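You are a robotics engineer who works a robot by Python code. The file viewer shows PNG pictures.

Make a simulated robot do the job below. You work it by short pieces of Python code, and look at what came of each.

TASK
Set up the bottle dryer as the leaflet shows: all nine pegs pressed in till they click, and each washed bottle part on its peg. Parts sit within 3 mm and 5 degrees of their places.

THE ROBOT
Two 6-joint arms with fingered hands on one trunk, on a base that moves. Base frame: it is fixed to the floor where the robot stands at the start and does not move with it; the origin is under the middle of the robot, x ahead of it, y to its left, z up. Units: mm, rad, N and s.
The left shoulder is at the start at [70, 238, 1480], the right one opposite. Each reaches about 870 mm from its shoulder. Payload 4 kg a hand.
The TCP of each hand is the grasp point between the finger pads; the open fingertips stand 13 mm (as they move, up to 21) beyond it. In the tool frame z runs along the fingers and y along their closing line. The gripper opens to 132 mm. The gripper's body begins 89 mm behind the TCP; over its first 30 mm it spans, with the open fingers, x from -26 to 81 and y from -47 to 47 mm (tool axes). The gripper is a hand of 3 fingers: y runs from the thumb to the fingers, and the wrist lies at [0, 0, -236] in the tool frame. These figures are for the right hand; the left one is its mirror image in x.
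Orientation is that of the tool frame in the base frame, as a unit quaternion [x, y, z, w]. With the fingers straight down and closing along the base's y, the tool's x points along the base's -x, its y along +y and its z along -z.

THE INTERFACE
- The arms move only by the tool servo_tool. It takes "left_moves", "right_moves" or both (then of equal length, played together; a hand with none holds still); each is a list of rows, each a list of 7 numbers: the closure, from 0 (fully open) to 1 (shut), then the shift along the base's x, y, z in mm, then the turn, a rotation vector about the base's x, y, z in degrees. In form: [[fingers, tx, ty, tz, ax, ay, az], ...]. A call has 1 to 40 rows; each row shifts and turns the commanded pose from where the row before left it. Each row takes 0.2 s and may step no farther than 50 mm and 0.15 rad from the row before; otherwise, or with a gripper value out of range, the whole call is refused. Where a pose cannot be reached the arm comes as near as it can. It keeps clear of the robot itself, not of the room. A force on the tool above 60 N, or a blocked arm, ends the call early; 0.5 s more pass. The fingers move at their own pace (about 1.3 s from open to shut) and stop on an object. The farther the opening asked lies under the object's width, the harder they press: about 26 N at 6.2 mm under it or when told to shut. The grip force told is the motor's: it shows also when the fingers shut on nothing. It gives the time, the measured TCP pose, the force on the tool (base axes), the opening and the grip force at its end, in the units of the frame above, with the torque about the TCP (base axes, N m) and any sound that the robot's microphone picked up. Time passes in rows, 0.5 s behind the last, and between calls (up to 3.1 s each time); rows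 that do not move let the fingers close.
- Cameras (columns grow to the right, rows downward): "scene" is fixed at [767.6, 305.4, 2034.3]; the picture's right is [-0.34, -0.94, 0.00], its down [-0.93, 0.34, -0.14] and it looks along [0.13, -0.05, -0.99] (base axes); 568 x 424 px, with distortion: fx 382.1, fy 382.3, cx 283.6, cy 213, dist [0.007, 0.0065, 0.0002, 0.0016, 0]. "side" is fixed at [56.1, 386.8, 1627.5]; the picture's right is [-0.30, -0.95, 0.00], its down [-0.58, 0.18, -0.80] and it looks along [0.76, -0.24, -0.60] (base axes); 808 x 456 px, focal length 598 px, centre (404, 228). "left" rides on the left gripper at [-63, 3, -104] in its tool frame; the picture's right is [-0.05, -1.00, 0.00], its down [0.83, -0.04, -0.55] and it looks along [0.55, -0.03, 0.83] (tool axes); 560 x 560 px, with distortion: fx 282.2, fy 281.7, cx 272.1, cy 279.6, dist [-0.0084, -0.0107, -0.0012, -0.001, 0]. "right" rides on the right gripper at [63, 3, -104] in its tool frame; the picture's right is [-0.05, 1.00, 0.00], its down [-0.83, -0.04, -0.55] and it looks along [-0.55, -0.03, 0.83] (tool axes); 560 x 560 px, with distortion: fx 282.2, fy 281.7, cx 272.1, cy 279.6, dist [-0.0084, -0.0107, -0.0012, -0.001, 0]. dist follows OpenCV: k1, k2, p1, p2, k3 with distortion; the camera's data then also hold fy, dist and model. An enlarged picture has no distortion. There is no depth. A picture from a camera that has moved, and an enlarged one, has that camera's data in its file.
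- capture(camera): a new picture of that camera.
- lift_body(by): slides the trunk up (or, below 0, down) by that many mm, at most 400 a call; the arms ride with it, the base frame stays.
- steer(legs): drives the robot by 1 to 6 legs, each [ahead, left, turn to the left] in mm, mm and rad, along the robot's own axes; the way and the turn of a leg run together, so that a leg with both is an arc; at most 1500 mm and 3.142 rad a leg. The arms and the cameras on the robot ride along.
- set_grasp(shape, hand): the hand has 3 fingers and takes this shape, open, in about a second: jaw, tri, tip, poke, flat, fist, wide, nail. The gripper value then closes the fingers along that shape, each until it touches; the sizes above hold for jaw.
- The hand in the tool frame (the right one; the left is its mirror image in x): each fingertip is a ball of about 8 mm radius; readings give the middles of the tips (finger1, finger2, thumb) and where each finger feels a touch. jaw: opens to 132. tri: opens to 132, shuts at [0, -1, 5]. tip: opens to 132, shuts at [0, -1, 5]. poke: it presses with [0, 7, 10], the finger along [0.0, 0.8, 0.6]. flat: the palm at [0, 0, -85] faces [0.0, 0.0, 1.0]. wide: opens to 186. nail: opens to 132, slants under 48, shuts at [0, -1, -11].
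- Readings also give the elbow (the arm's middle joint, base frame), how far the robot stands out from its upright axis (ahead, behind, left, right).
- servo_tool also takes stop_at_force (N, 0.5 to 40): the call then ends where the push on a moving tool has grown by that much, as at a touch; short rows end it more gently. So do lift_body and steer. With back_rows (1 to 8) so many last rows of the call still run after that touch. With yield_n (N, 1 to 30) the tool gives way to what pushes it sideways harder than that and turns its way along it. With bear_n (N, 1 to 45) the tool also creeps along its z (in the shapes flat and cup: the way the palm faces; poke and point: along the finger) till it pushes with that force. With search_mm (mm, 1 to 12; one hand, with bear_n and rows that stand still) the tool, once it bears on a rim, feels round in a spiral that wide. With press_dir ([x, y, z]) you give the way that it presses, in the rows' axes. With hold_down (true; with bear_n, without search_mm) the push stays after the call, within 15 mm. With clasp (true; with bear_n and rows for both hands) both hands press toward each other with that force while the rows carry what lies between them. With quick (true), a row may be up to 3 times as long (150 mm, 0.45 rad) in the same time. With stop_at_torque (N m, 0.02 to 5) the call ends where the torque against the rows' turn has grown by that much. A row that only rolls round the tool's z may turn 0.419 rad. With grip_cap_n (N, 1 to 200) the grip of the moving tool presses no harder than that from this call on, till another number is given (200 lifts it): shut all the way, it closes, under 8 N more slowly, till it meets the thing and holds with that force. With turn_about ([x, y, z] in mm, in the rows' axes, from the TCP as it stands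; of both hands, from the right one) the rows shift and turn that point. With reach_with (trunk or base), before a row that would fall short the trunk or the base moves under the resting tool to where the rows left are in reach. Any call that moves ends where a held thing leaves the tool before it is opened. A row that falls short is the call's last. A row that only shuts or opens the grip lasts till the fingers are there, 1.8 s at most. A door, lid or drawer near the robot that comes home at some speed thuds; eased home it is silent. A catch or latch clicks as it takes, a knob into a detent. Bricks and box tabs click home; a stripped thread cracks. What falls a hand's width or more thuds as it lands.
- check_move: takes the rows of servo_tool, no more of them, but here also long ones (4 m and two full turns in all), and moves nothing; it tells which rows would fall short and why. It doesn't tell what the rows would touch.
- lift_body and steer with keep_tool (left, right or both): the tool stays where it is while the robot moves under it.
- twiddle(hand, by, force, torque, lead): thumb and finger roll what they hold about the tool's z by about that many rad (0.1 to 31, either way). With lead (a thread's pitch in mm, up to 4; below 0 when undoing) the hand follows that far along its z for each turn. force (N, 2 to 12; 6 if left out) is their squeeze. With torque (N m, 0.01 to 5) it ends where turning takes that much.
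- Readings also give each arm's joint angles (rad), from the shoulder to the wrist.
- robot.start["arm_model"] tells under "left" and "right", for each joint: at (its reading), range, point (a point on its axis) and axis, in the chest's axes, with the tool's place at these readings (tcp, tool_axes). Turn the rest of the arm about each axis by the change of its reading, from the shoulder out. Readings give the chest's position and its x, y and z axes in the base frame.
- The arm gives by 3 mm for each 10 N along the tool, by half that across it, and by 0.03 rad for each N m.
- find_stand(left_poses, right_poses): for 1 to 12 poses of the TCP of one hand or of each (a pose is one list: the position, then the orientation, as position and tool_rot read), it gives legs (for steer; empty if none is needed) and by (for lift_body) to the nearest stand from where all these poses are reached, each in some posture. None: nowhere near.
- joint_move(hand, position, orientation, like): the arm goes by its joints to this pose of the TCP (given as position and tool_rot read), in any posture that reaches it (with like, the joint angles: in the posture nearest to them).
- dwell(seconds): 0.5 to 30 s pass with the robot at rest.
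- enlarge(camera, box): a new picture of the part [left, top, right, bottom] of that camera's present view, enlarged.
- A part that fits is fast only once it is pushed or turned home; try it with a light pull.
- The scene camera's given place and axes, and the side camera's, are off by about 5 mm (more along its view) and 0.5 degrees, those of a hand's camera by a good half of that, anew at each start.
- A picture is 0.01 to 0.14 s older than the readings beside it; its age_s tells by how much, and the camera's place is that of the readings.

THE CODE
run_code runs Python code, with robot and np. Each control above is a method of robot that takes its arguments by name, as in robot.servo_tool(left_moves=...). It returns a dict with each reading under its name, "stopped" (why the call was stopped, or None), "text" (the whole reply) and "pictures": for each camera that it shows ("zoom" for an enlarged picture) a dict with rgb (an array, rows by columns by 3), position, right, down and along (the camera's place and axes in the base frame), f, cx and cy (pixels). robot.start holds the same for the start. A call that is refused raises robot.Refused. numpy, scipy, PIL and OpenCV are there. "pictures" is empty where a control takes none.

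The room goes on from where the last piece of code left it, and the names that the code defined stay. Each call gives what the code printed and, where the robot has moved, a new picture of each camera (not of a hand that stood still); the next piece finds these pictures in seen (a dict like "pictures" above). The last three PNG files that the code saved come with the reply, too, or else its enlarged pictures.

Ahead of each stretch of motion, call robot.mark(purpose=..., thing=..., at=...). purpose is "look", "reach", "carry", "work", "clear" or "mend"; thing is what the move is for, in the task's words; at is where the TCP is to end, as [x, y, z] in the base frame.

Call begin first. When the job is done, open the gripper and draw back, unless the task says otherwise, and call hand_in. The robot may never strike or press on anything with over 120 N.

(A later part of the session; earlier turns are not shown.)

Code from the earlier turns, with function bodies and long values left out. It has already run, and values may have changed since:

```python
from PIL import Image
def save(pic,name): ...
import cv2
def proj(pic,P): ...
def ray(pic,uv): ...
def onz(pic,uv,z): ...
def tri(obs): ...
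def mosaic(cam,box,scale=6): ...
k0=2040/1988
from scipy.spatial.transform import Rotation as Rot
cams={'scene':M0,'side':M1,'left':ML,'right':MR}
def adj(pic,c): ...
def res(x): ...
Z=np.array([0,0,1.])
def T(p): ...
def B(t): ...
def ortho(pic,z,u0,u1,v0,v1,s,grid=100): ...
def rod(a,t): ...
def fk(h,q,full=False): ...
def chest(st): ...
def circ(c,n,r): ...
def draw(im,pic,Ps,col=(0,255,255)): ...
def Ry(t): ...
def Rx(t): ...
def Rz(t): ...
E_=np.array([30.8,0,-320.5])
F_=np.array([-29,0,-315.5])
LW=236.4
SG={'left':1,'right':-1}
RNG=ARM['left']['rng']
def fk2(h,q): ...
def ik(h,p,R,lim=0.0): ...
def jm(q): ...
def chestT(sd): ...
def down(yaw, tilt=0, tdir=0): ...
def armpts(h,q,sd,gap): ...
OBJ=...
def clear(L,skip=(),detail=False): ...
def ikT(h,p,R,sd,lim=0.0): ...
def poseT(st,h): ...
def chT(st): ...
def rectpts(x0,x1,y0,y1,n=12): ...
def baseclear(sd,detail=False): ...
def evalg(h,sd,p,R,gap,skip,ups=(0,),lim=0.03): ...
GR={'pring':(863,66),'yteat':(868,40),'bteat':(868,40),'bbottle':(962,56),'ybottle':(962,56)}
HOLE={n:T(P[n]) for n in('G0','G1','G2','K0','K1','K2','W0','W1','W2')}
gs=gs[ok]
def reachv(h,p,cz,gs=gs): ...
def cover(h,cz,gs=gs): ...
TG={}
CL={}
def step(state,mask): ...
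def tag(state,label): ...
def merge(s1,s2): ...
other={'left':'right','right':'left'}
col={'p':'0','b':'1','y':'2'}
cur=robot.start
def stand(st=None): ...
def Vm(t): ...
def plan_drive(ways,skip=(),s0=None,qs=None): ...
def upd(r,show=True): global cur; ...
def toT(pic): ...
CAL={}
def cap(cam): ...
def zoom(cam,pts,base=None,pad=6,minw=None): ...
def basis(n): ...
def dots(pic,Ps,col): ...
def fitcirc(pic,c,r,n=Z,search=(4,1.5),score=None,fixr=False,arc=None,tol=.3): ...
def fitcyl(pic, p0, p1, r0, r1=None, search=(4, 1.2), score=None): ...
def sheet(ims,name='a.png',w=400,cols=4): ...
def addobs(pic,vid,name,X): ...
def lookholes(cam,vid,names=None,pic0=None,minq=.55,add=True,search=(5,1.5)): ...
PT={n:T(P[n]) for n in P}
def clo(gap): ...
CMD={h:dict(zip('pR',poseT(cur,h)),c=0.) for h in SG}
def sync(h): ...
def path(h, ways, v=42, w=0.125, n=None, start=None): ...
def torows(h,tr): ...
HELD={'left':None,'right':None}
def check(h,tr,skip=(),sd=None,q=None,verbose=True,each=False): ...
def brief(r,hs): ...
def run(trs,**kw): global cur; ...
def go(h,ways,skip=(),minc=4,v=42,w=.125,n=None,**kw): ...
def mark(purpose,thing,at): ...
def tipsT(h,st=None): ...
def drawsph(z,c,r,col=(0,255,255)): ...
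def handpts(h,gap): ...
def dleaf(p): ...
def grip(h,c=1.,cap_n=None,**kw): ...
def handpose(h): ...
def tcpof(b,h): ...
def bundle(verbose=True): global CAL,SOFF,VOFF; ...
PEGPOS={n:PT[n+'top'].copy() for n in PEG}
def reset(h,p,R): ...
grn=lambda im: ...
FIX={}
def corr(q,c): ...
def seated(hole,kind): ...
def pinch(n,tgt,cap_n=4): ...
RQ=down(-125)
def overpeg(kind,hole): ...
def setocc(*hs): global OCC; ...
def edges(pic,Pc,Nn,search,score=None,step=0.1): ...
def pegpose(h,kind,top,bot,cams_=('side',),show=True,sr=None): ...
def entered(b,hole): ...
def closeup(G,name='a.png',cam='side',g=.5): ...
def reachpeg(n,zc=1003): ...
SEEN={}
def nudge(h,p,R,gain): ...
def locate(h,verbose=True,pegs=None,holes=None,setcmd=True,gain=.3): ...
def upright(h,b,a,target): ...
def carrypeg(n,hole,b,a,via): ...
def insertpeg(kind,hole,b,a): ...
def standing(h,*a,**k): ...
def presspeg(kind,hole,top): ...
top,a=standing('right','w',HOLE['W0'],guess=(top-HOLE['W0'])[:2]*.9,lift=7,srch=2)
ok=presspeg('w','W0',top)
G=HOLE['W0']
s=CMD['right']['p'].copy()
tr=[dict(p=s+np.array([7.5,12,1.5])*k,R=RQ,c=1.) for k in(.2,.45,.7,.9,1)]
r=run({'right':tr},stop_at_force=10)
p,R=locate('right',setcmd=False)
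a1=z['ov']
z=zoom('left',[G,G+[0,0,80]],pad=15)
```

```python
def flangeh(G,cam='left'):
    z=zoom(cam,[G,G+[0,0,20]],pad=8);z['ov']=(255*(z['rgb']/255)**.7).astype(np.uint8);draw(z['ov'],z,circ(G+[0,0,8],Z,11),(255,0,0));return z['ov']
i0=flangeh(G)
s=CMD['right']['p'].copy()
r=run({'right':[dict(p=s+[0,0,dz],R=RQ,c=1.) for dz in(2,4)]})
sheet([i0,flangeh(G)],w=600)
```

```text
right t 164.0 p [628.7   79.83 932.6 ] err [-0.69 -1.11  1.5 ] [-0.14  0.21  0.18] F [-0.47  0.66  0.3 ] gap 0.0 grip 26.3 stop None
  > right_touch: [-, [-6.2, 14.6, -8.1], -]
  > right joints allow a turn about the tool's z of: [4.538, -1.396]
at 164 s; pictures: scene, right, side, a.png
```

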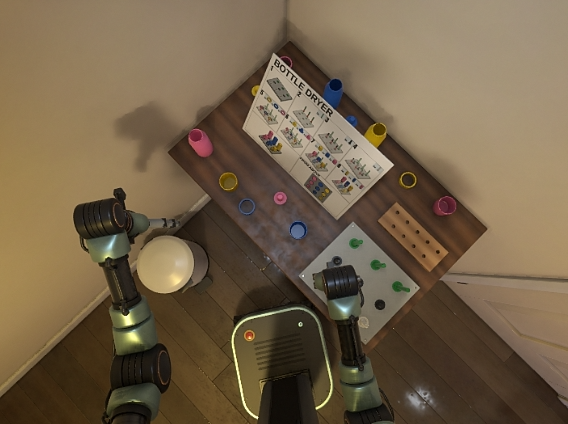

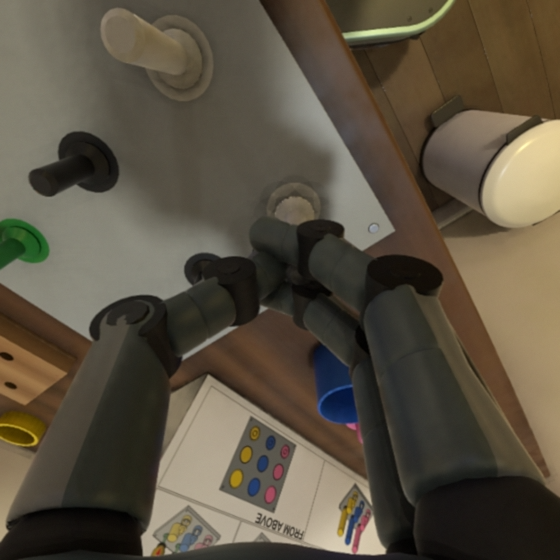

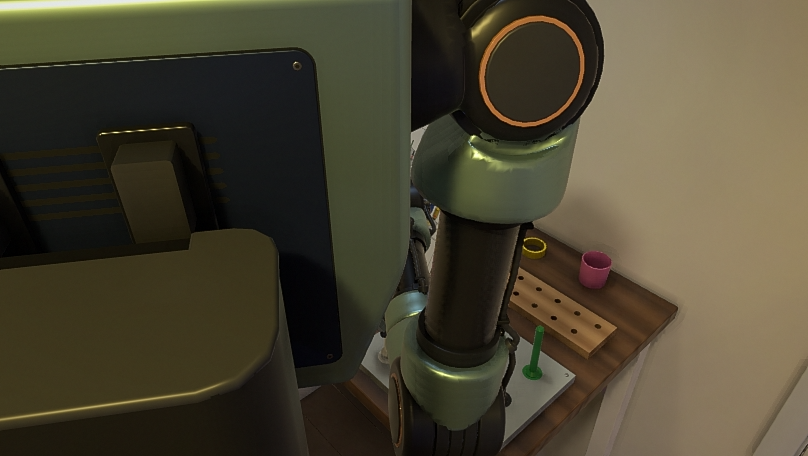

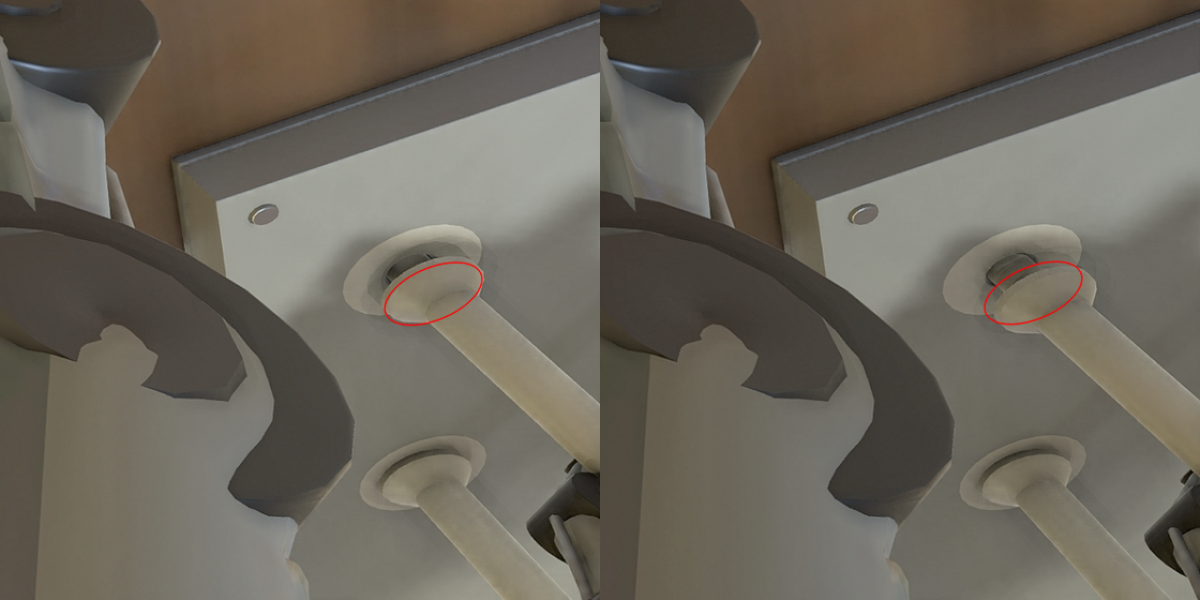

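```python
s=CMD['right']['p'].copy()
tr=[dict(p=s+[0,0,-dz],R=RQ,c=1.) for dz in(2,4,6,8,10,12)]
print(robot.check_move(right_moves=torows('right',tr))['text'])
r=run({'right':tr},stop_at_force=25);print(r['right_fingertips'])
p,R=locate('right',setcmd=False)
z=zoom('right',[G,G+[0,0,80]],pad=45);z['ov']=(255*(z['rgb']/255)**.6).astype(np.uint8);draw(z['ov'],z,circ(G+[0,0,9],Z,11),(255,0,0));draw(z['ov'],z,circ(G+[0,0,69],Z,6),(255,0,0))
sheet([z['ov'],flangeh(G)],w=650)
```

```text
every row is in reach
right fingertips at the last pose, as now bent (base frame): [[676.0, 203.0, 916.0], [699.0, 195.0, 918.0], [687.0, 199.0, 919.0]]
right t 165.4 p [628.65  80.19 924.2 ] err [-0.74 -0.76  5.1 ] [-0.08  0.31  0.18] F [ 1.12 -0.19 10.5 ] gap 0.0 grip 26.2 stop None
  > right_touch: [[6.3, 15.5, -9.2], [-6.1, 13.9, -9.0], [0.9, 3.2, 0.1]]
  > right joints allow a turn about the tool's z of: [4.538, -1.396]
[[12.7, 0.8, 2.3], [-11.9, -2.6, 1.8], [0.0, 0.3, -0.7]]
locate ['K1', 'W0'] read [628.87  80.48 924.44] seen [629.23  80.91 925.2 ] cmd [629.39  80.95 919.1 ] rms 0.35
at 165 s; pictures: scene, right, side, a.png
```

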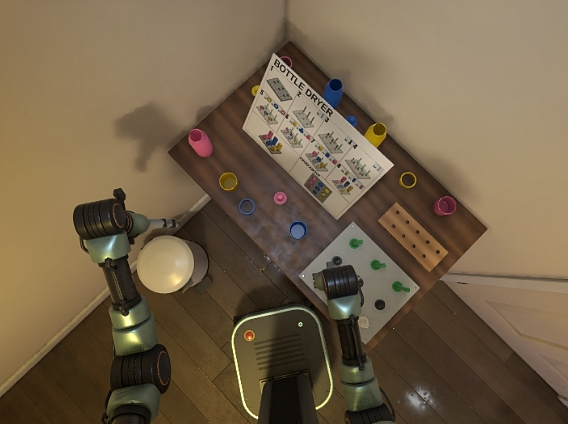

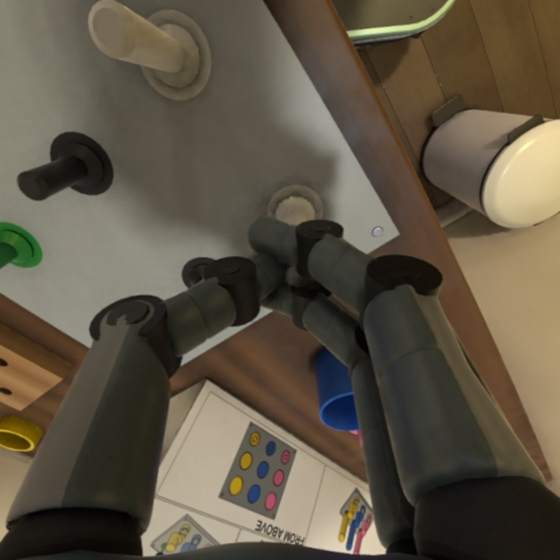

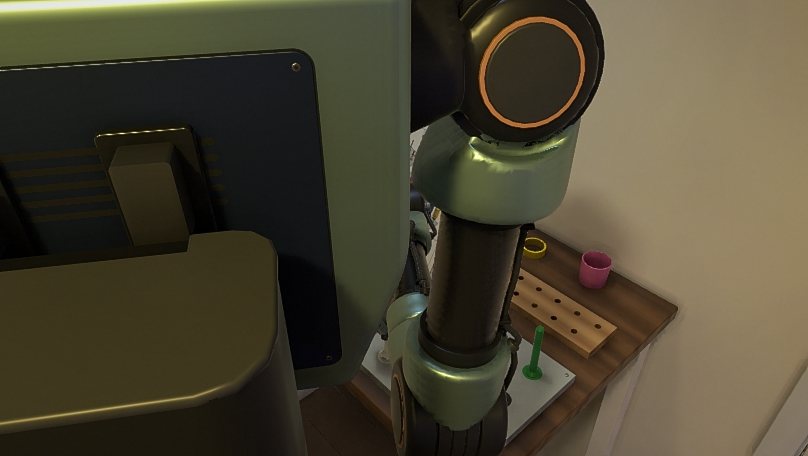

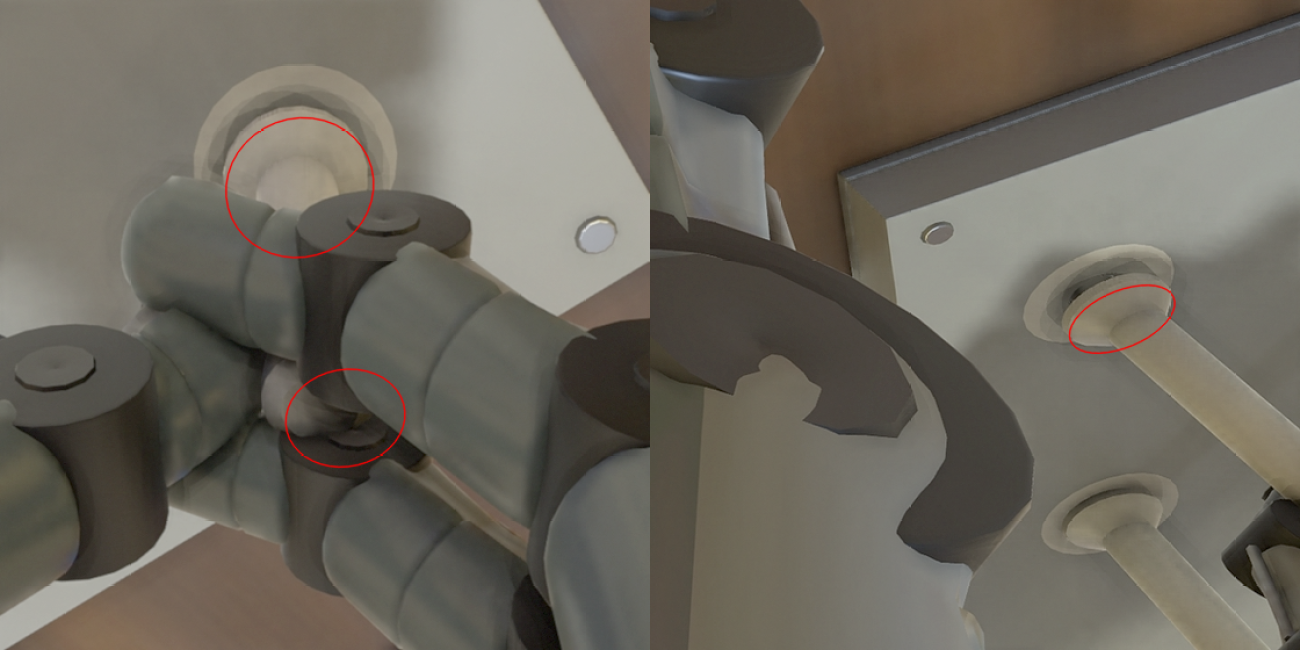

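```python
s=CMD['right']['p'].copy()
tr=[dict(p=s+[.15*dz,0,-dz],R=RQ,c=1.) for dz in(2,4,6,8,10)]
r=run({'right':tr},stop_at_force=22);print(r['right_fingertips'])
p,R=locate('right',setcmd=False)
z=zoom('right',[G,G+[0,0,80]],pad=45);z['ov']=(255*(z['rgb']/255)**.6).astype(np.uint8)
sheet([z['ov'],flangeh(G)],w=650)
```

```text
right t 166.9 p [628.66  79.74 910.  ] err [-2.23 -1.2   0.9 ] [-0.14  0.21  0.18] F [-0.89 -0.25  2.6 ] gap 0.0 grip 25.4 stop None
  > right_touch: [[4.7, 18.0, -9.2], [-5.6, 15.5, -13.1], -]
  > right joints allow a turn about the tool's z of: [4.538, -1.396]
  > heard: snap
[[12.1, -0.1, 2.0], [-12.1, -5.5, 0.1], [-0.1, 2.0, -1.9]]
locate ['K1', 'W0'] read [628.78  81.09 909.61] seen [629.86  80.78 911.  ] cmd [630.89  80.95 909.1 ] rms 0.65
at 167 s; pictures: scene, right, side, a.png
```

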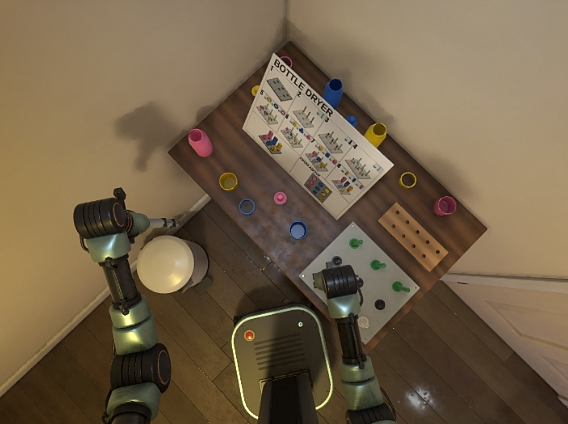

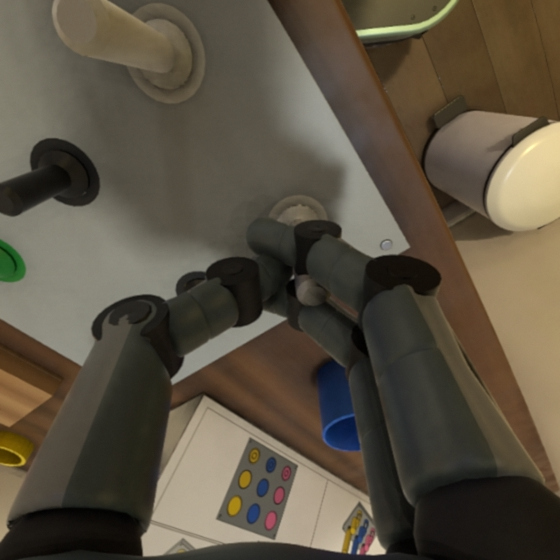

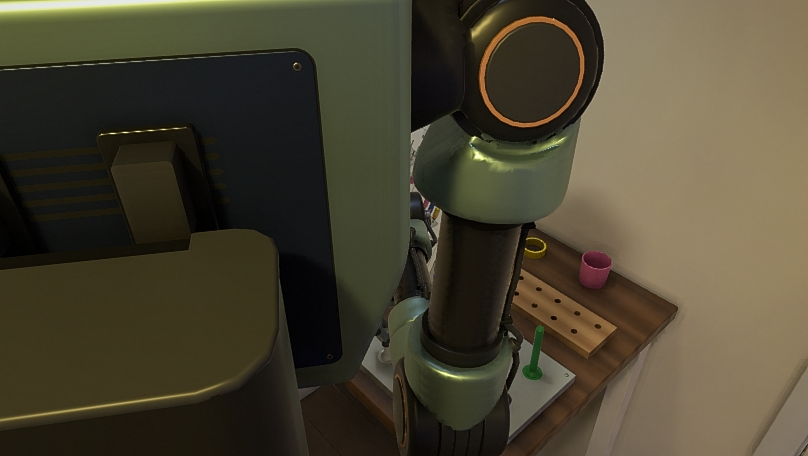

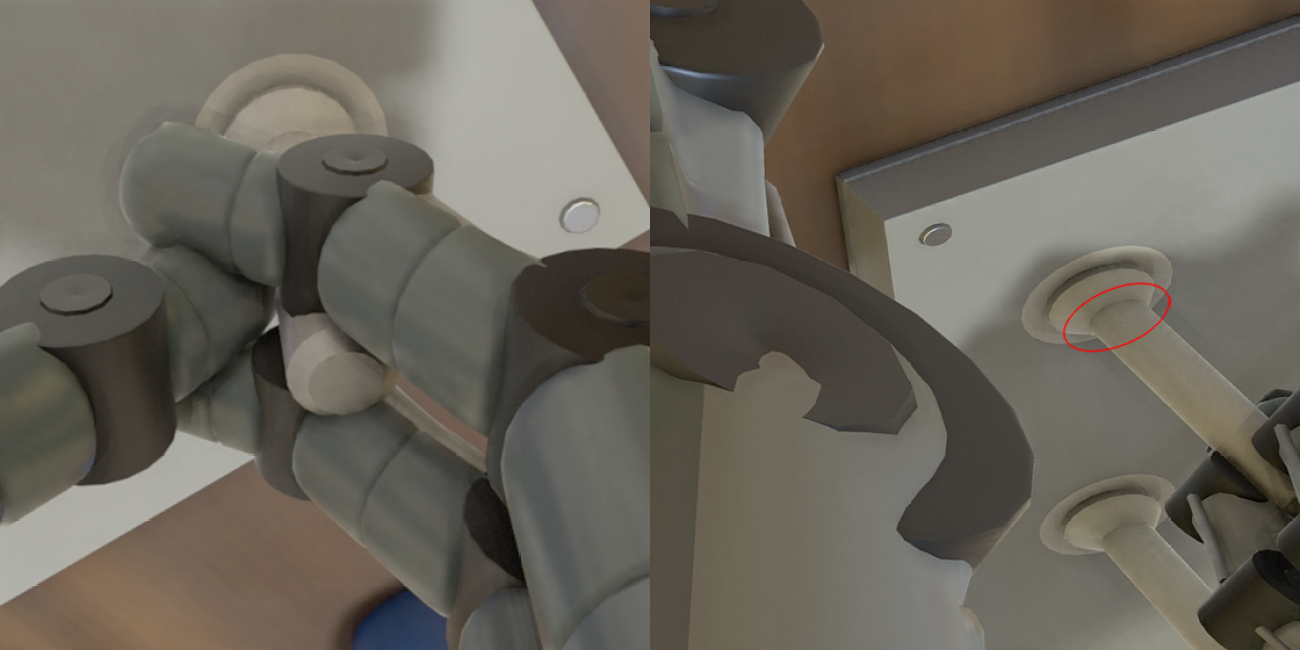

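```python
seated('W0','w')
s=CMD['right']['p'].copy();mark('clear','white peg',s+[0,0,42])
tr=[dict(p=s+[-1,0,dz],R=RQ,c=1.) for dz in(4,9,14,19,24,29,34,39)]+[dict(p=s+[6,4,45],R=RQ,c=1.)]
print(robot.check_move(right_moves=torows('right',tr))['text'])
r=run({'right':tr},stop_at_force=12)
locate('right')
ims=[flangeh(G)]
for n in HOLE:
    t=PEGPOS[n]
    for c in('side','left','right'):
        z=zoom(c,[t],pad=6)
        if z is None: continue
        f=fitcirc(z,t,4,search=(2.5,1),fixr=True)
        if f and f[2]>.6:
            o=z['position'];d=f[0]-o;s_=((t-o)[:2]@d[:2])/(d[:2]@d[:2]);print(n,c,(o+s_*d)-t,round(f[2],2))
sheet(ims,w=500)
```

```text
every row is in reach
right fingertips at the last pose, as now bent (base frame): [[670.0, 195.0, 952.0], [693.0, 186.0, 954.0], [683.0, 195.0, 955.0]]
right t 170.2 p [635.76  87.26 955.2 ] err [-1.13  2.32  1.1 ] [-0.2   0.11  0.18] F [ 0.94  0.12 -0.2 ] gap 0.0 grip 26.1 stop None
  > right joints allow a turn about the tool's z of: [4.538, -1.396]
locate ['K1'] read [636.16  85.62 953.88] seen [637.16  85.43 953.86] cmd [636.89  84.95 954.1 ] rms 0.38
W0 side [-1.32 -1.59 -0.77] 0.72
W1 side [-0.75 -0.73 -0.35] 0.64
at 175 s; pictures: scene, right, side, a.png
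```

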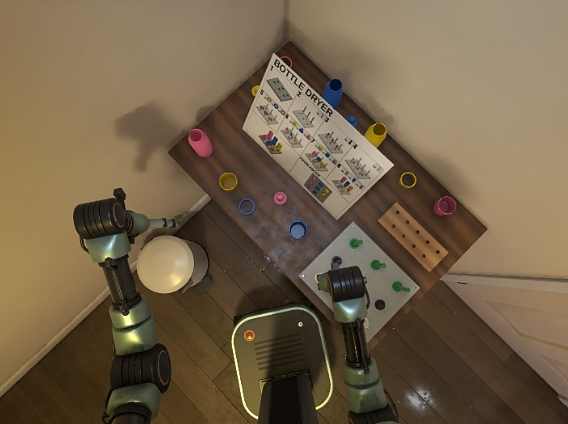

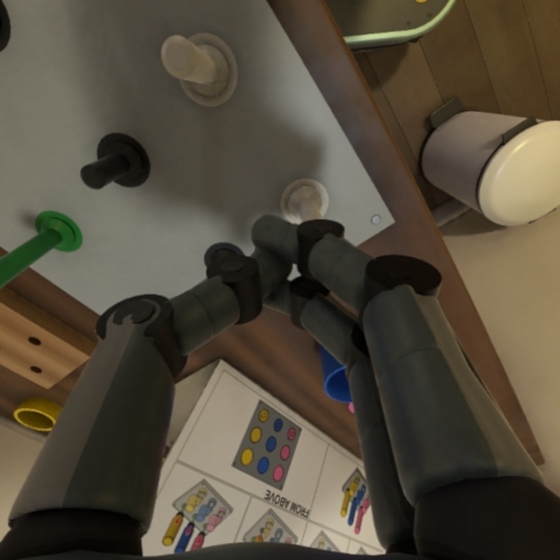

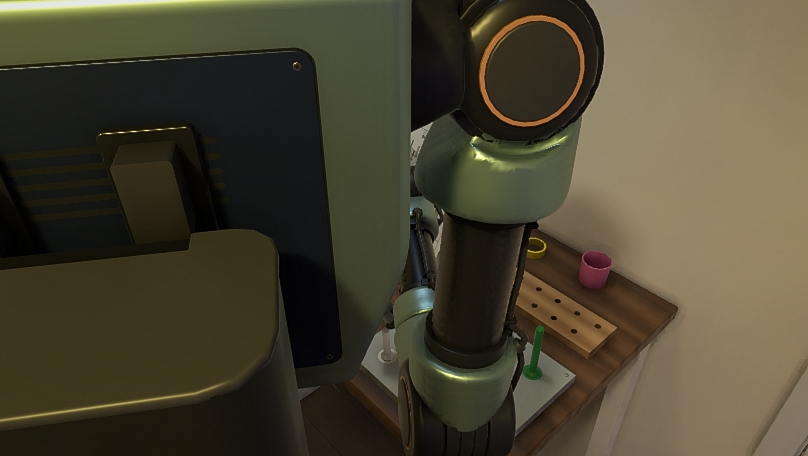

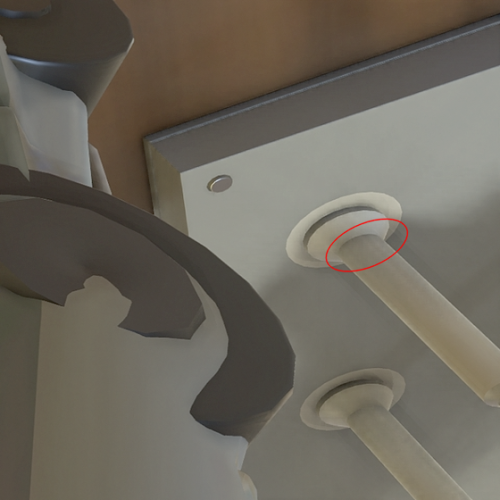

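```python
import re
def jrows(h,qs,c=0.):
    cp,cR=chT(cur);tr=[]
    for q in qs: f=fk2(h,q);tr.append(dict(p=cp+cR@f['p'],R=cR@f['R'],c=c))
    return tr
qn=np.array(cur['right_joint angles'])
for q3 in(1.0,1.9):
  for q0 in(-.6,-.2,.2,.5,.8,1.1):
    qa=np.array([q0,.1,0,q3,0,-1.3,-1.57]);qs=[qn+(qa-qn)*t for t in np.linspace(0,1,11)[1:]]
    q1s=np.arange(.08,-.41,-.02)
    qs+=[qa+[0,x_-.1,0,0,0,0,0] for x_ in q1s]
    t=robot.check_move(right_moves=torows('right',jrows('right',qs)))['text']
    m=re.search(r'rows? (\d+)',t.split('\n')[0]);print(q3,q0,(q1s[int(m.group(1))-11].round(2) if m and int(m.group(1))>10 else None),t.split('\n')[0][:150])
```

```text
1.0 -0.6 -0.14 right hand would fall short: row 22, 23, 24, 25, 26, 27, 28, 29, 30, 31, 32, 33, 34, 35 (row 22: the arm would meet the robot's body; short by 14.0 mm
1.0 -0.2 -0.18 right hand would fall short: row 24, 25, 26, 27, 28, 29, 30, 31, 32, 33, 34, 35 (row 24: the arm would meet the robot's body; short by 5.0 mm and 0.0 
1.0 0.2 -0.18 right hand would fall short: row 24, 25, 26, 27, 28, 29, 30, 31, 32, 33, 34, 35 (row 24: the arm would meet the robot's body; short by 8.0 mm and 0.01
1.0 0.5 -0.24 right hand would fall short: row 27, 28, 29, 30, 31, 32, 33, 34, 35 (row 27: the arm would meet the robot's body; short by 16.0 mm and 0.017 rad; no c
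1.0 0.8 -0.32 right hand would fall short: row 31, 32, 33, 34, 35 (row 31: the arm would meet the robot's body; short by 12.0 mm and 0.017 rad; the last pose is in 
1.0 1.1 -0.38 right hand would fall short: row 34, 35 (row 34: the arm would meet the robot's body; short by 10.0 mm and 0.017 rad; the last pose is in reach with t
1.9 -0.6 -0.16 right hand would fall short: row 23, 24, 25, 26, 27, 28, 29, 30, 31, 32, 33, 34, 35 (row 23: the arm would meet the robot's body; short by 5.0 mm and 
1.9 -0.2 -0.18 right hand would fall short: row 24, 25, 26, 27, 28, 29, 30, 31, 32, 33, 34, 35 (row 24: the arm would meet the robot's body; short by 3.0 mm and 0.0 
1.9 0.2 -0.18 right hand would fall short: row 24, 25, 26, 27, 28, 29, 30, 31, 32, 33, 34, 35 (row 24: the arm would meet the robot's body; short by 5.0 mm and 0.01
1.9 0.5 -0.24 right hand would fall short: row 27, 28, 29, 30, 31, 32, 33, 34, 35 (row 27: the arm would meet the robot's body; short by 7.0 mm and 0.017 rad; the l
1.9 0.8 -0.32 right hand would fall short: row 31, 32, 33, 34, 35 (row 31: the arm would meet the robot's body; short by 7.0 mm and 0.017 rad; the last pose is in r
1.9 1.1 -0.38 right hand would fall short: row 34, 35 (row 34: the arm would meet the robot's body; short by 5.0 mm and 0.017 rad; the last pose is in reach with th
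at 178 s; pictures: scene, side
```

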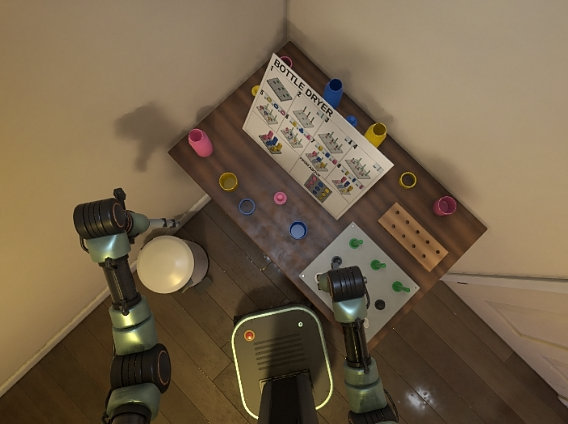

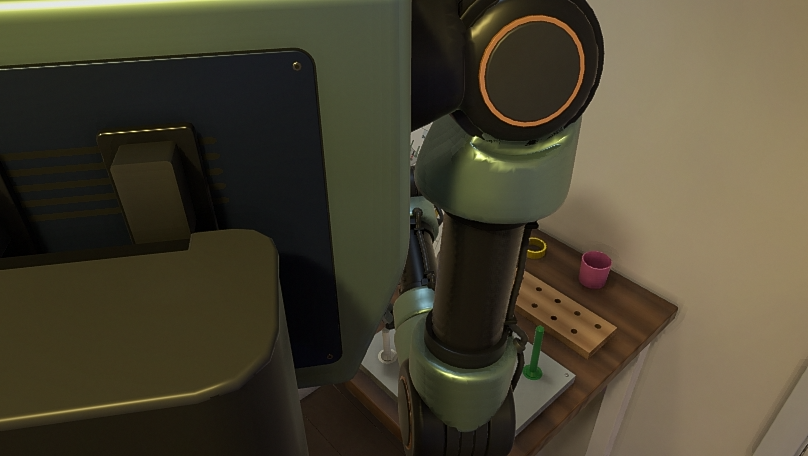

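```python
def q1min(q0): return np.interp(q0,[-1.15,-.6,-.2,.2,.5,.8,1.1],[-.1,-.12,-.16,-.16,-.21,-.29,-.36])
def jmv(q):
    m=np.minimum(q-RNG[:,0],RNG[:,1]-q);m[2]=9;m[1]=min(m[1],q[1]-q1min(q[0]));return m
def jm(q): return jmv(q).min()
def check(h,tr,skip=(),sd=None,q=None,verbose=True,each=False):
    sd=chT(cur) if sd is None else sd;q=np.array(cur[h+'_joint angles']) if q is None else q;wc=(999,);wj=(9,);dq=0;Ls=[]
    for i,s in enumerate(tr):
        qs=ikT(h,s['p'],s['R'],sd,-.6)
        if not qs:
            if verbose: print(h,'row',i,'out of reach',s['p'])
            wj=(-9,'reach',i);Ls.append(None);continue
        q2=min(qs,key=lambda a:np.abs(a-q).sum());dq=max(dq,np.abs(q2-q).max());q=q2
        m=jmv(q);wj=min(wj,(round(float(m.min()),2),'j%d'%m.argmin(),i))
        L=armpts(h,q,sd,132*(1-s['c']))
        if HELD[h] is not None: Hh=HELD[h].copy();Hh[:,:3]=Hh[:,:3]@s['R'].T+s['p'];L=np.vstack([L,Hh])
        Ls.append(L);c=clear(L,skip,1)[0];wc=min(wc,c+(i,))
        if each: print(i,s['p'].round(),q,c)
    if verbose: print(h,len(tr),'rows; clearance',wc,'joint margin',wj,'max dq',round(dq,2),'q end',q)
    check.Ls=Ls;check.q=q;check.dq=dq
    return wc[0],wj[0]
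_run=run
def run(trs,**kw):
    N=max(len(t) for t in trs.values());trs={h:t+[t[-1]]*(N-len(t)) for h,t in trs.items()}
    t=robot.check_move(**{h+'_moves':torows(h,t[:40]) for h,t in trs.items()})['text']
    assert 'fall short' not in t,t
    r=_run(trs,**kw)
    assert 'out of reach' not in r['text'],'fell short'
    return r
def reachv(h,p,cz,gs=gs):
    s=SG[h];a=np.radians(90+gs[:,2]);d=np.array(p[:2])-gs[:,:2]
    w=np.c_[d[:,0]*np.cos(a)+d[:,1]*np.sin(a)-70,-d[:,0]*np.sin(a)+d[:,1]*np.cos(a)-237.7*s,np.full(len(a),p[2]+LW-cz)]
    D=np.linalg.norm(w,axis=1);A,Bb=np.linalg.norm(E_),np.linalg.norm(F_)
    c=(D*D-A*A-Bb*Bb)/(2*A*Bb);q3=np.arccos(np.clip(c,-1,1))+.1875
    w0x=E_[0]+np.cos(q3)*F_[0]-np.sin(q3)*F_[2];w0z=E_[2]+np.sin(q3)*F_[0]+np.cos(q3)*F_[2]
    sn=s*w[:,1]/(-w0z);q1=np.arcsin(np.clip(sn,-1,1))
    q0=np.arctan2(w[:,0],-w[:,2])-np.arctan2(w0x,-w0z*np.cos(q1))
    q5=np.arccos(np.cos(q3)*np.cos(q1)*np.cos(q0)-np.sin(q3)*np.sin(q0))
    m=np.min([(634-D)/200,q1-q1min(q0),1.3-q1,q0+1.15,2.45-q3,2.007-q5,q5-.25],axis=0)
    return np.where(np.abs(sn)<1,m,-1)
for n in('g0','g1','g2','k0','k1','k2','w0','w1','w2'): TG.pop(n,None)
CZ=1480
FE={h:{n:m>.07 for n,m in cover(h,CZ).items()} for h in SG}
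opts={'pring':[(60,0,0),(90,0,0),(60,4,0)],'yteat':[(90,0,0),(105,7,-90),(90,7,-90),(-90,7,-90)],'bteat':[(y,t,-90) for y in(-52,140,-130,50) for t in(0,8)],'bbottle':[(0,0,0),(180,0,0)],'ybottle':[(0,0,0),(180,0,0)]}
need={'pring':18,'yteat':14,'bteat':10,'bbottle':22,'ybottle':22}
for n in opts:
    for h in SG:
        cl=np.full(len(gs),-99.)
        for i in np.where(reachv(h,(*TG[n][:2],TG[n][2][0]),CZ)>.0)[0]:
            sd=np.r_[gs[i],CZ]
            for o in opts[n]:
                c=evalg(h,sd,[*OBJ[n][:2],GR[n][0]],down(*o),GR[n][1],(n,),lim=.07)
                cl[i]=max(cl[i],c)
                if -200<c<-25: break
        CL[h,n]=cl;FE[h][n]=cl>need[n];print(n,h,FE[h][n].sum(),cl.max().round(1))
def solve(state,kinds,done0=()):
  for kind,row in kinds:
    SS={frozenset(done0):state}
    for k in range(3-len(done0)):
        NS={}
        for done,s in SS.items():
            for c in set('pby')-done:
                for h in SG:
                    h2=h if kind in('ring','teat') else other[h]
                    s2=tag(step(tag(step(s,FE[h][c+kind]),h+' '+c+kind),FE[h2][row+col[c]]),h2+' '+row+col[c])
                    NS[done|{c}]=merge(NS.get(done|{c}),s2)
        SS=NS
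    state=SS[frozenset('pby')];done0=()
  i=state[0].argmin();print(state[0][i])
  for l,g in state[1][i]: print(l,np.array(g))
def here():
    i=np.argmin(np.abs(gs-stand()[:3])@[1,1,4]);c=np.full(len(gs),np.inf);c[i]=0;return c,{i:[]}
KINDS=(('ring','W'),('teat','W'),('cap','K'),('bottle','B'))
solve(here(),KINDS)
```

```text
pring left 37 25.2
pring right 0 -99.0
yteat left 167 23.3
yteat right 0 -99.0
bteat left 62 15.7
bteat right 11 12.5
bbottle left 217 29.3
bbottle right 81 26.2
ybottle left 0 20.5
ybottle right 0 20.5
inf
Traceback (most recent call last):
  File "code74", line 74, in <module>
    solve(here(),KINDS)
    ~~~~~^^^^^^^^^^^^^^
  File "code74", line 70, in solve
    for l,g in state[1][i]: print(l,np.array(g))
               ~~~~~~~~^^^
KeyError: np.int64(0)
at 178 s; pictures: none, as the robot has not moved
```

```python
opts['ybottle']=opts['bbottle']=[(y,0,0) for y in(0,180,40,140,-40,-140)]
for n in('ybottle','bbottle'):
    for h in SG:
        cl=np.full(len(gs),-99.)
        for i in np.where(reachv(h,(*TG[n][:2],TG[n][2][0]),CZ)>.0)[0]:
            sd=np.r_[gs[i],CZ]
            for o in opts[n]:
                c=evalg(h,sd,[*OBJ[n][:2],GR[n][0]],down(*o),GR[n][1],(n,),lim=.07)
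                cl[i]=max(cl[i],c)
                if -200<c<-25: break
        CL[h,n]=cl;FE[h][n]=cl>19;print(n,h,FE[h][n].sum(),cl.max().round(1))
solve(here(),KINDS)
```

```text
ybottle left 235 35.1
ybottle right 371 30.6
bbottle left 218 29.3
bbottle right 81 26.2
21.984877448219795
left pring [ 520. -100.  -35.]
left W0 [ 640. -340.  -30.]
left bring [ 640. -340.  -30.]
left W1 [ 620. -240.  -70.]
left yring [ 620. -240.  -70.]
left W2 [ 620. -240.  -70.]
left bteat [ 600. -200.  -70.]
left W1 [ 600. -220.  -70.]
left yteat [ 580. -180.  -40.]
left W2 [ 680. -420.  -40.]
left pteat [ 680. -420.  -40.]
left W0 [ 680. -420.  -40.]
left bcap [ 680. -420.  -40.]
right K1 [ 540. -140.   15.]
left ycap [ 540. -140.   15.]
right K2 [ 540. -140.   15.]
right pcap [ 540. -140.   15.]
left K0 [ 700. -240.  -25.]
left ybottle [ 700. -240.  -25.]
right B2 [420. -20. -15.]
left bbottle [420. -20. -15.]
right B1 [ 600. -380.   15.]
left pbottle [ 600. -380.   15.]
right B0 [ 600. -380.   15.]
at 178 s; pictures: none, as the robot has not moved
```

```python
def oldpic(c):
    q=corr(toT(cams[c]),CAL[c]);q['cam']=c;q['ov']=q['rgb'].copy();return q
S_,D_=oldpic('scene'),oldpic('side')
def two(n,c,r,sr=(2.5,1)):
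    f0=fitcirc(S_,c,r,search=sr);f1=fitcirc(D_,c,r,search=sr)
    X,e=tri([(S_,proj(S_,f0[0])[0]),(D_,proj(D_,f1[0])[0])]);print(n,X,np.array(e),'r',round(f0[1],2),round(f1[1],2),'q',round(f0[2],2),round(f1[2],2));return X
for n,r in(('bringTop',24.5),('bringTop',20.5),('yringTop',24.5),('yringTop',20.5),('ycapTop',27),('ycapTop',25),('pcapTop',27),('pinkbottleTop',19),('pinkbottleTop',17),('pteatTop',6.5)): two(n,PT[n],r,(1.6,.8))
t=PT['pteatTop'];two('teat flange',[t[0],t[1],853],19.5)
print(PT['tableFL'],PT['tableBR'])
def crop(pic,c,hw=110,s=3):
    u=proj(pic,c)[0].astype(int);return cv2.resize(pic['ov'][u[1]-hw:u[1]+hw,u[0]-hw:u[0]+hw],None,fx=s,fy=s,interpolation=cv2.INTER_CUBIC)
for n,rs in(('bringTop',[(24.5,849)]),('ycapTop',[(24.5,849)]),('pteatTop',[(19.5,849),(10,873)]),('pinkbottleTop',[(27.5,853),(27.5,945)])):
    for r,z_ in rs: draw(D_['ov'],D_,circ(np.r_[PT[n][:2],z_],Z,r))
sheet([crop(D_,PT['bringTop']),crop(D_,PT['ycapTop']-[0,0,25],120),crop(D_,PT['pteatTop']-[0,0,12],80),crop(D_,PT['pinkbottleTop']-[0,0,64],190)],w=700,cols=2)
```

```text
bringTop [308.6   61.02 866.62] [0.12 0.12] r 24.49 24.58 q 0.98 1.0
bringTop [308.64  61.02 866.64] [0.11 0.11] r 20.85 20.82 q 0.98 0.99
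yringTop [598.5  479.46 866.95] [0.05 0.05] r 24.54 24.53 q 0.94 0.73
yringTop [598.52 479.44 866.95] [0.05 0.05] r 20.84 20.85 q 1.0 0.59
ycapTop [219.29  72.76 901.98] [0.18 0.18] r 26.89 27.09 q 0.98 0.98
ycapTop [219.07  72.86 902.45] [0.15 0.15] r 25.22 25.27 q 1.0 0.98
pcapTop [730.28 492.14 902.21] [0.03 0.03] r 26.9 27.04 q 0.98 0.91
pinkbottleTop [ 76.34  93.34 976.36] [0.15 0.15] r 18.07 18.04 q 1.0 1.0
pinkbottleTop [ 76.36  93.35 976.39] [0.14 0.14] r 18.07 18.01 q 1.0 1.0
pteatTop [360.16 154.69 878.77] [0.13 0.13] r 7.02 7.08 q 1.0 0.78
teat flange [360.19 154.72 853.67] [0.09 0.09] r 20.01 20.06 q 1.0 0.82
[  2.71   0.95 847.85] [876.91 547.89 847.85]
at 178 s; pictures: a.png
```

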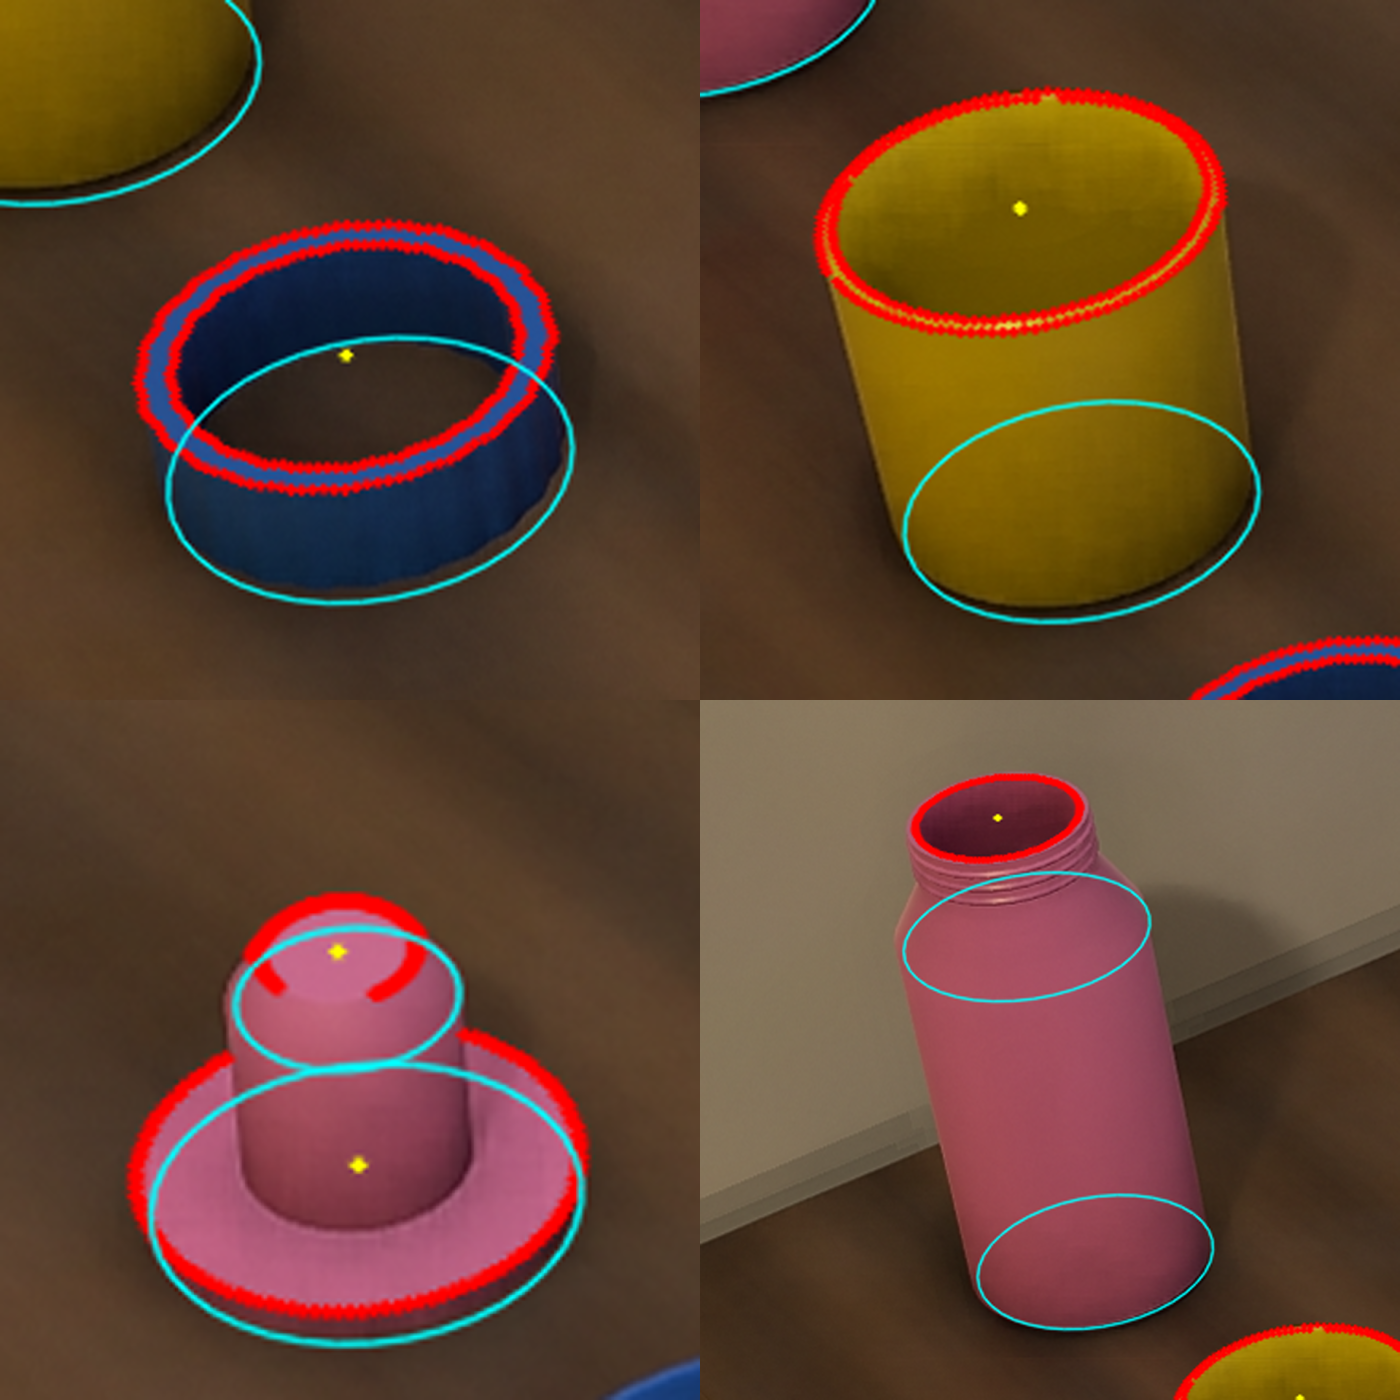

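```python
ZT=850.8
OBJ.update({'bring':(308.6,61,25,867),'yring':(598.5,479.5,25,867),'ycap':(219.2,72.8,27,902),'pcap':(730.3,492.1,27,902),'pbottle':(76.3,93.3,29,976.5),'pteat':(360.2,154.7,20,879)})
for n,a_,z_,r_ in[('pring',(729,194),866.8,25),('yteat',(569,356),853.8,20),('bteat',(1118,537),853.8,20),('bcap',(808,1169),902.1,27),('bbottle',(1025,321),976.4,18),('ybottle',(1281,583),976.4,18)]:
    c=onz(S_,np.array(a_)*k0,z_);f=fitcirc(S_,c,{'pring':24.5}.get(n,r_),search=(3,1),fixr=True);print(n,c,f[0],round(f[2],2))
    OBJ[n]=(f[0][0],f[0][1],29 if 'bottle' in n else r_,879 if 'teat' in n else z_)
def best(hs,near=None,k=8,w=.0002,cz=1480,extra=None):
    m=np.min([cover(h,cz)[n] for h,n in hs],axis=0)
    if extra is not None: m=np.where(extra,m,-1)
    sc=np.minimum(m,.2)-(0 if near is None else w*(np.linalg.norm(gs[:,:2]-near[:2],axis=1)+4*np.abs(gs[:,2]-near[2])))
    for i in np.argsort(-sc)[:k]: print(gs[i],m[i].round(2),'base',round(baseclear(np.r_[gs[i],0])))
best([('right','bring'),('right','W1')],stand())
print();best([('left','yring'),('left','W2')],np.array([660,-270,-50]))
```

```text
pring [ 53.26 473.81 866.8 ] [ 53.45 472.35 866.8 ] 0.52
yteat [ 54.81 348.02 853.8 ] [ 56.17 348.42 853.8 ] 0.52
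bteat [341.42 492.22 853.8 ] [340.16 492.08 853.8 ] 0.66
bcap [472.86 120.68 902.1 ] [474.23 121.92 902.1 ] 0.45
bbottle [247.94 490.04 976.4 ] [248.14 489.46 976.4 ] 1.0
ybottle [431.65 483.68 976.4 ] [431.24 483.38 976.4 ] 1.0
[ 780. -300.   75.] 0.11 base 103
[ 780. -280.   75.] 0.11 base 84
[ 740. -320.   70.] 0.11 base 116
[ 760. -300.   70.] 0.1 base 106
[ 720. -340.   65.] 0.1 base 86
[ 760. -280.   75.] 0.1 base 89
[ 740. -300.   70.] 0.1 base 112
[ 780. -320.   75.] 0.09 base 122

[ 600. -240.  -75.] 0.14 base 33
[ 580. -240.  -75.] 0.13 base 29
[ 620. -240.  -70.] 0.08 base 32
[ 620. -260.  -70.] 0.06 base 39
[ 600. -220.  -75.] 0.07 base 28
[ 640. -260.  -65.] 0.05 base 38
[ 600. -260.  -70.] 0.05 base 41
[ 620. -260.  -65.] 0.04 base 53
at 178 s; pictures: none, as the robot has not moved
```

```python
OBJ['bcap']=(472.9,120.7,27,902)
def carried(h,sd):
    cp,cR=chestT(sd);f=fk2(h,np.array(cur[h+'_joint angles']));return dict(p=cp+cR@f['p'],R=cR@f['R'],c=CMD[h]['c'])
SA=np.array([755,-305,69,1480.])
legs=plan_drive([SA[:3]]);print(legs)
s0=carried('right',SA);print(s0['p'])
o=OBJ['bring'];Rg=down(-115)
tr=path('right',[((480,40,965),None,clo(40)),((o[0]+20,o[1],935),Rg,clo(72)),((o[0],o[1],895),Rg,clo(72)),((o[0],o[1],866),Rg,clo(70))],start=s0)
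check('right',tr,('bring',),chestT(SA));q=check.q
W=HOLE['W1'];tr=path('right',[((o[0],o[1],900),Rg,None),((400,50,950),None,None),((650,69,972),down(-125),None),((W[0],W[1],960),None,None),((W[0],W[1],884),None,None)],start=tr[-1])
check('right',tr,('bring',),chestT(SA),q);
```

```text
base (53, 'leg1') [ 819. -294.   58. 1480.] arms [((72.5, 'lwall', 41), 'left'), ((10.2, 'W0', 9), 'right')]
[[52.40126413264848, 38.611672562715086, 0.19903566799163863]]
[500.9   27.17 955.75]
right 10 rows; clearance (27.5, 'pteat', 26, 9) joint margin (0.07, 'j1', 5) max dq 0.25 q end [ 0.52 -0.1   0.    0.77 -0.09 -1.29 -1.43]
right 15 rows; clearance (23.8, 'W1', 32, 14) joint margin (0.06, 'j1', 2) max dq 0.28 q end [-0.77  0.48  0.    2.03  0.36 -1.22 -1.11]
at 178 s; pictures: none, as the robot has not moved
```

```python
def camtcp(h):
    FIX.pop(h,None);return tcpof(cap(h),h)
def resync(hs=('left','right')):
    for h in hs:
        p1,R1=poseT(cur,h);p2,R2=camtcp(h);CMD[h]['p']=(p1+p2)/2;CMD[h]['R']=Rot.from_matrix([R1,R2]).mean().as_matrix()
def drive(legs):
    r=upd(robot.steer(legs=legs),False);resync();brief(r,[]);print('stand',stand(),'stopped',r['stopped']);assert not r['stopped'];return r
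def meas(h,gain=.3):
    # no landmarks: mean of the two pose readings
    p1,R1=poseT(cur,h);p2,R2=camtcp(h);p=(p1+p2)/2;R=Rot.from_matrix([R1,R2]).mean().as_matrix();SEEN[h]=(p2,R2);nudge(h,p,R,gain);return p2,R2
o=OBJ['bring'];mark('reach','blue ring',(o[0],o[1],866))
drive(legs)
go('right',[((440,40,955),None,clo(40)),((o[0]+20,o[1],925),Rg,clo(72)),((o[0],o[1],892),Rg,clo(72))],skip=('bring',),grip_cap_n=10)
def seering(h,c,r=20.85,r2=24.5,n=Z,sr=(5,1.5,.7)):
    setocc(h);z=zoom(h,circ(np.array(c,float),n,30),pad=8)
    f=fitcirc(z,c,r,n,search=sr,fixr=True);f2=fitcirc(z,f[0],r2,n,search=(1.5,.7));f=fitcirc(z,f2[0],r,n,search=(1,));setocc()
    print('ring',f[0],round(f[1],2),round(f[2],2),'|',f2[0],round(f2[1],2),round(f2[2],2));seering.im=z['ov'];return (f[0]+f2[0])/2
p,R=meas('right');c=seering('right',[o[0],o[1],866.8]);print(c-p);sheet([seering.im],w=560)
```

```text
stand [ 758.7  -299.63   69.06 1479.3 ] stopped None
right 8 rows; clearance (34.8, 'pteat', 28, 7) joint margin (0.05, 'j1', 2) max dq 0.21 q end [ 0.48 -0.11  0.    0.92 -0.1  -1.4  -1.43]
right t 183.0 p [308.77  60.7  891.3 ] err [ 0.17 -0.3  -0.7 ] [ 0.1  -0.05 -0.18] F [ 0.24  0.77 -0.8 ] gap 73.0 grip 0.1 stop None
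  > right joints allow a turn about the tool's z of: [4.363, -1.571]
ring [306.27  66.1  866.8 ] 20.94 0.42 | [306.72  66.23 866.8 ] 24.51 0.48
[ -1.91   5.3  -23.69]
at 183 s; pictures: scene, right, left, side, a.png
```

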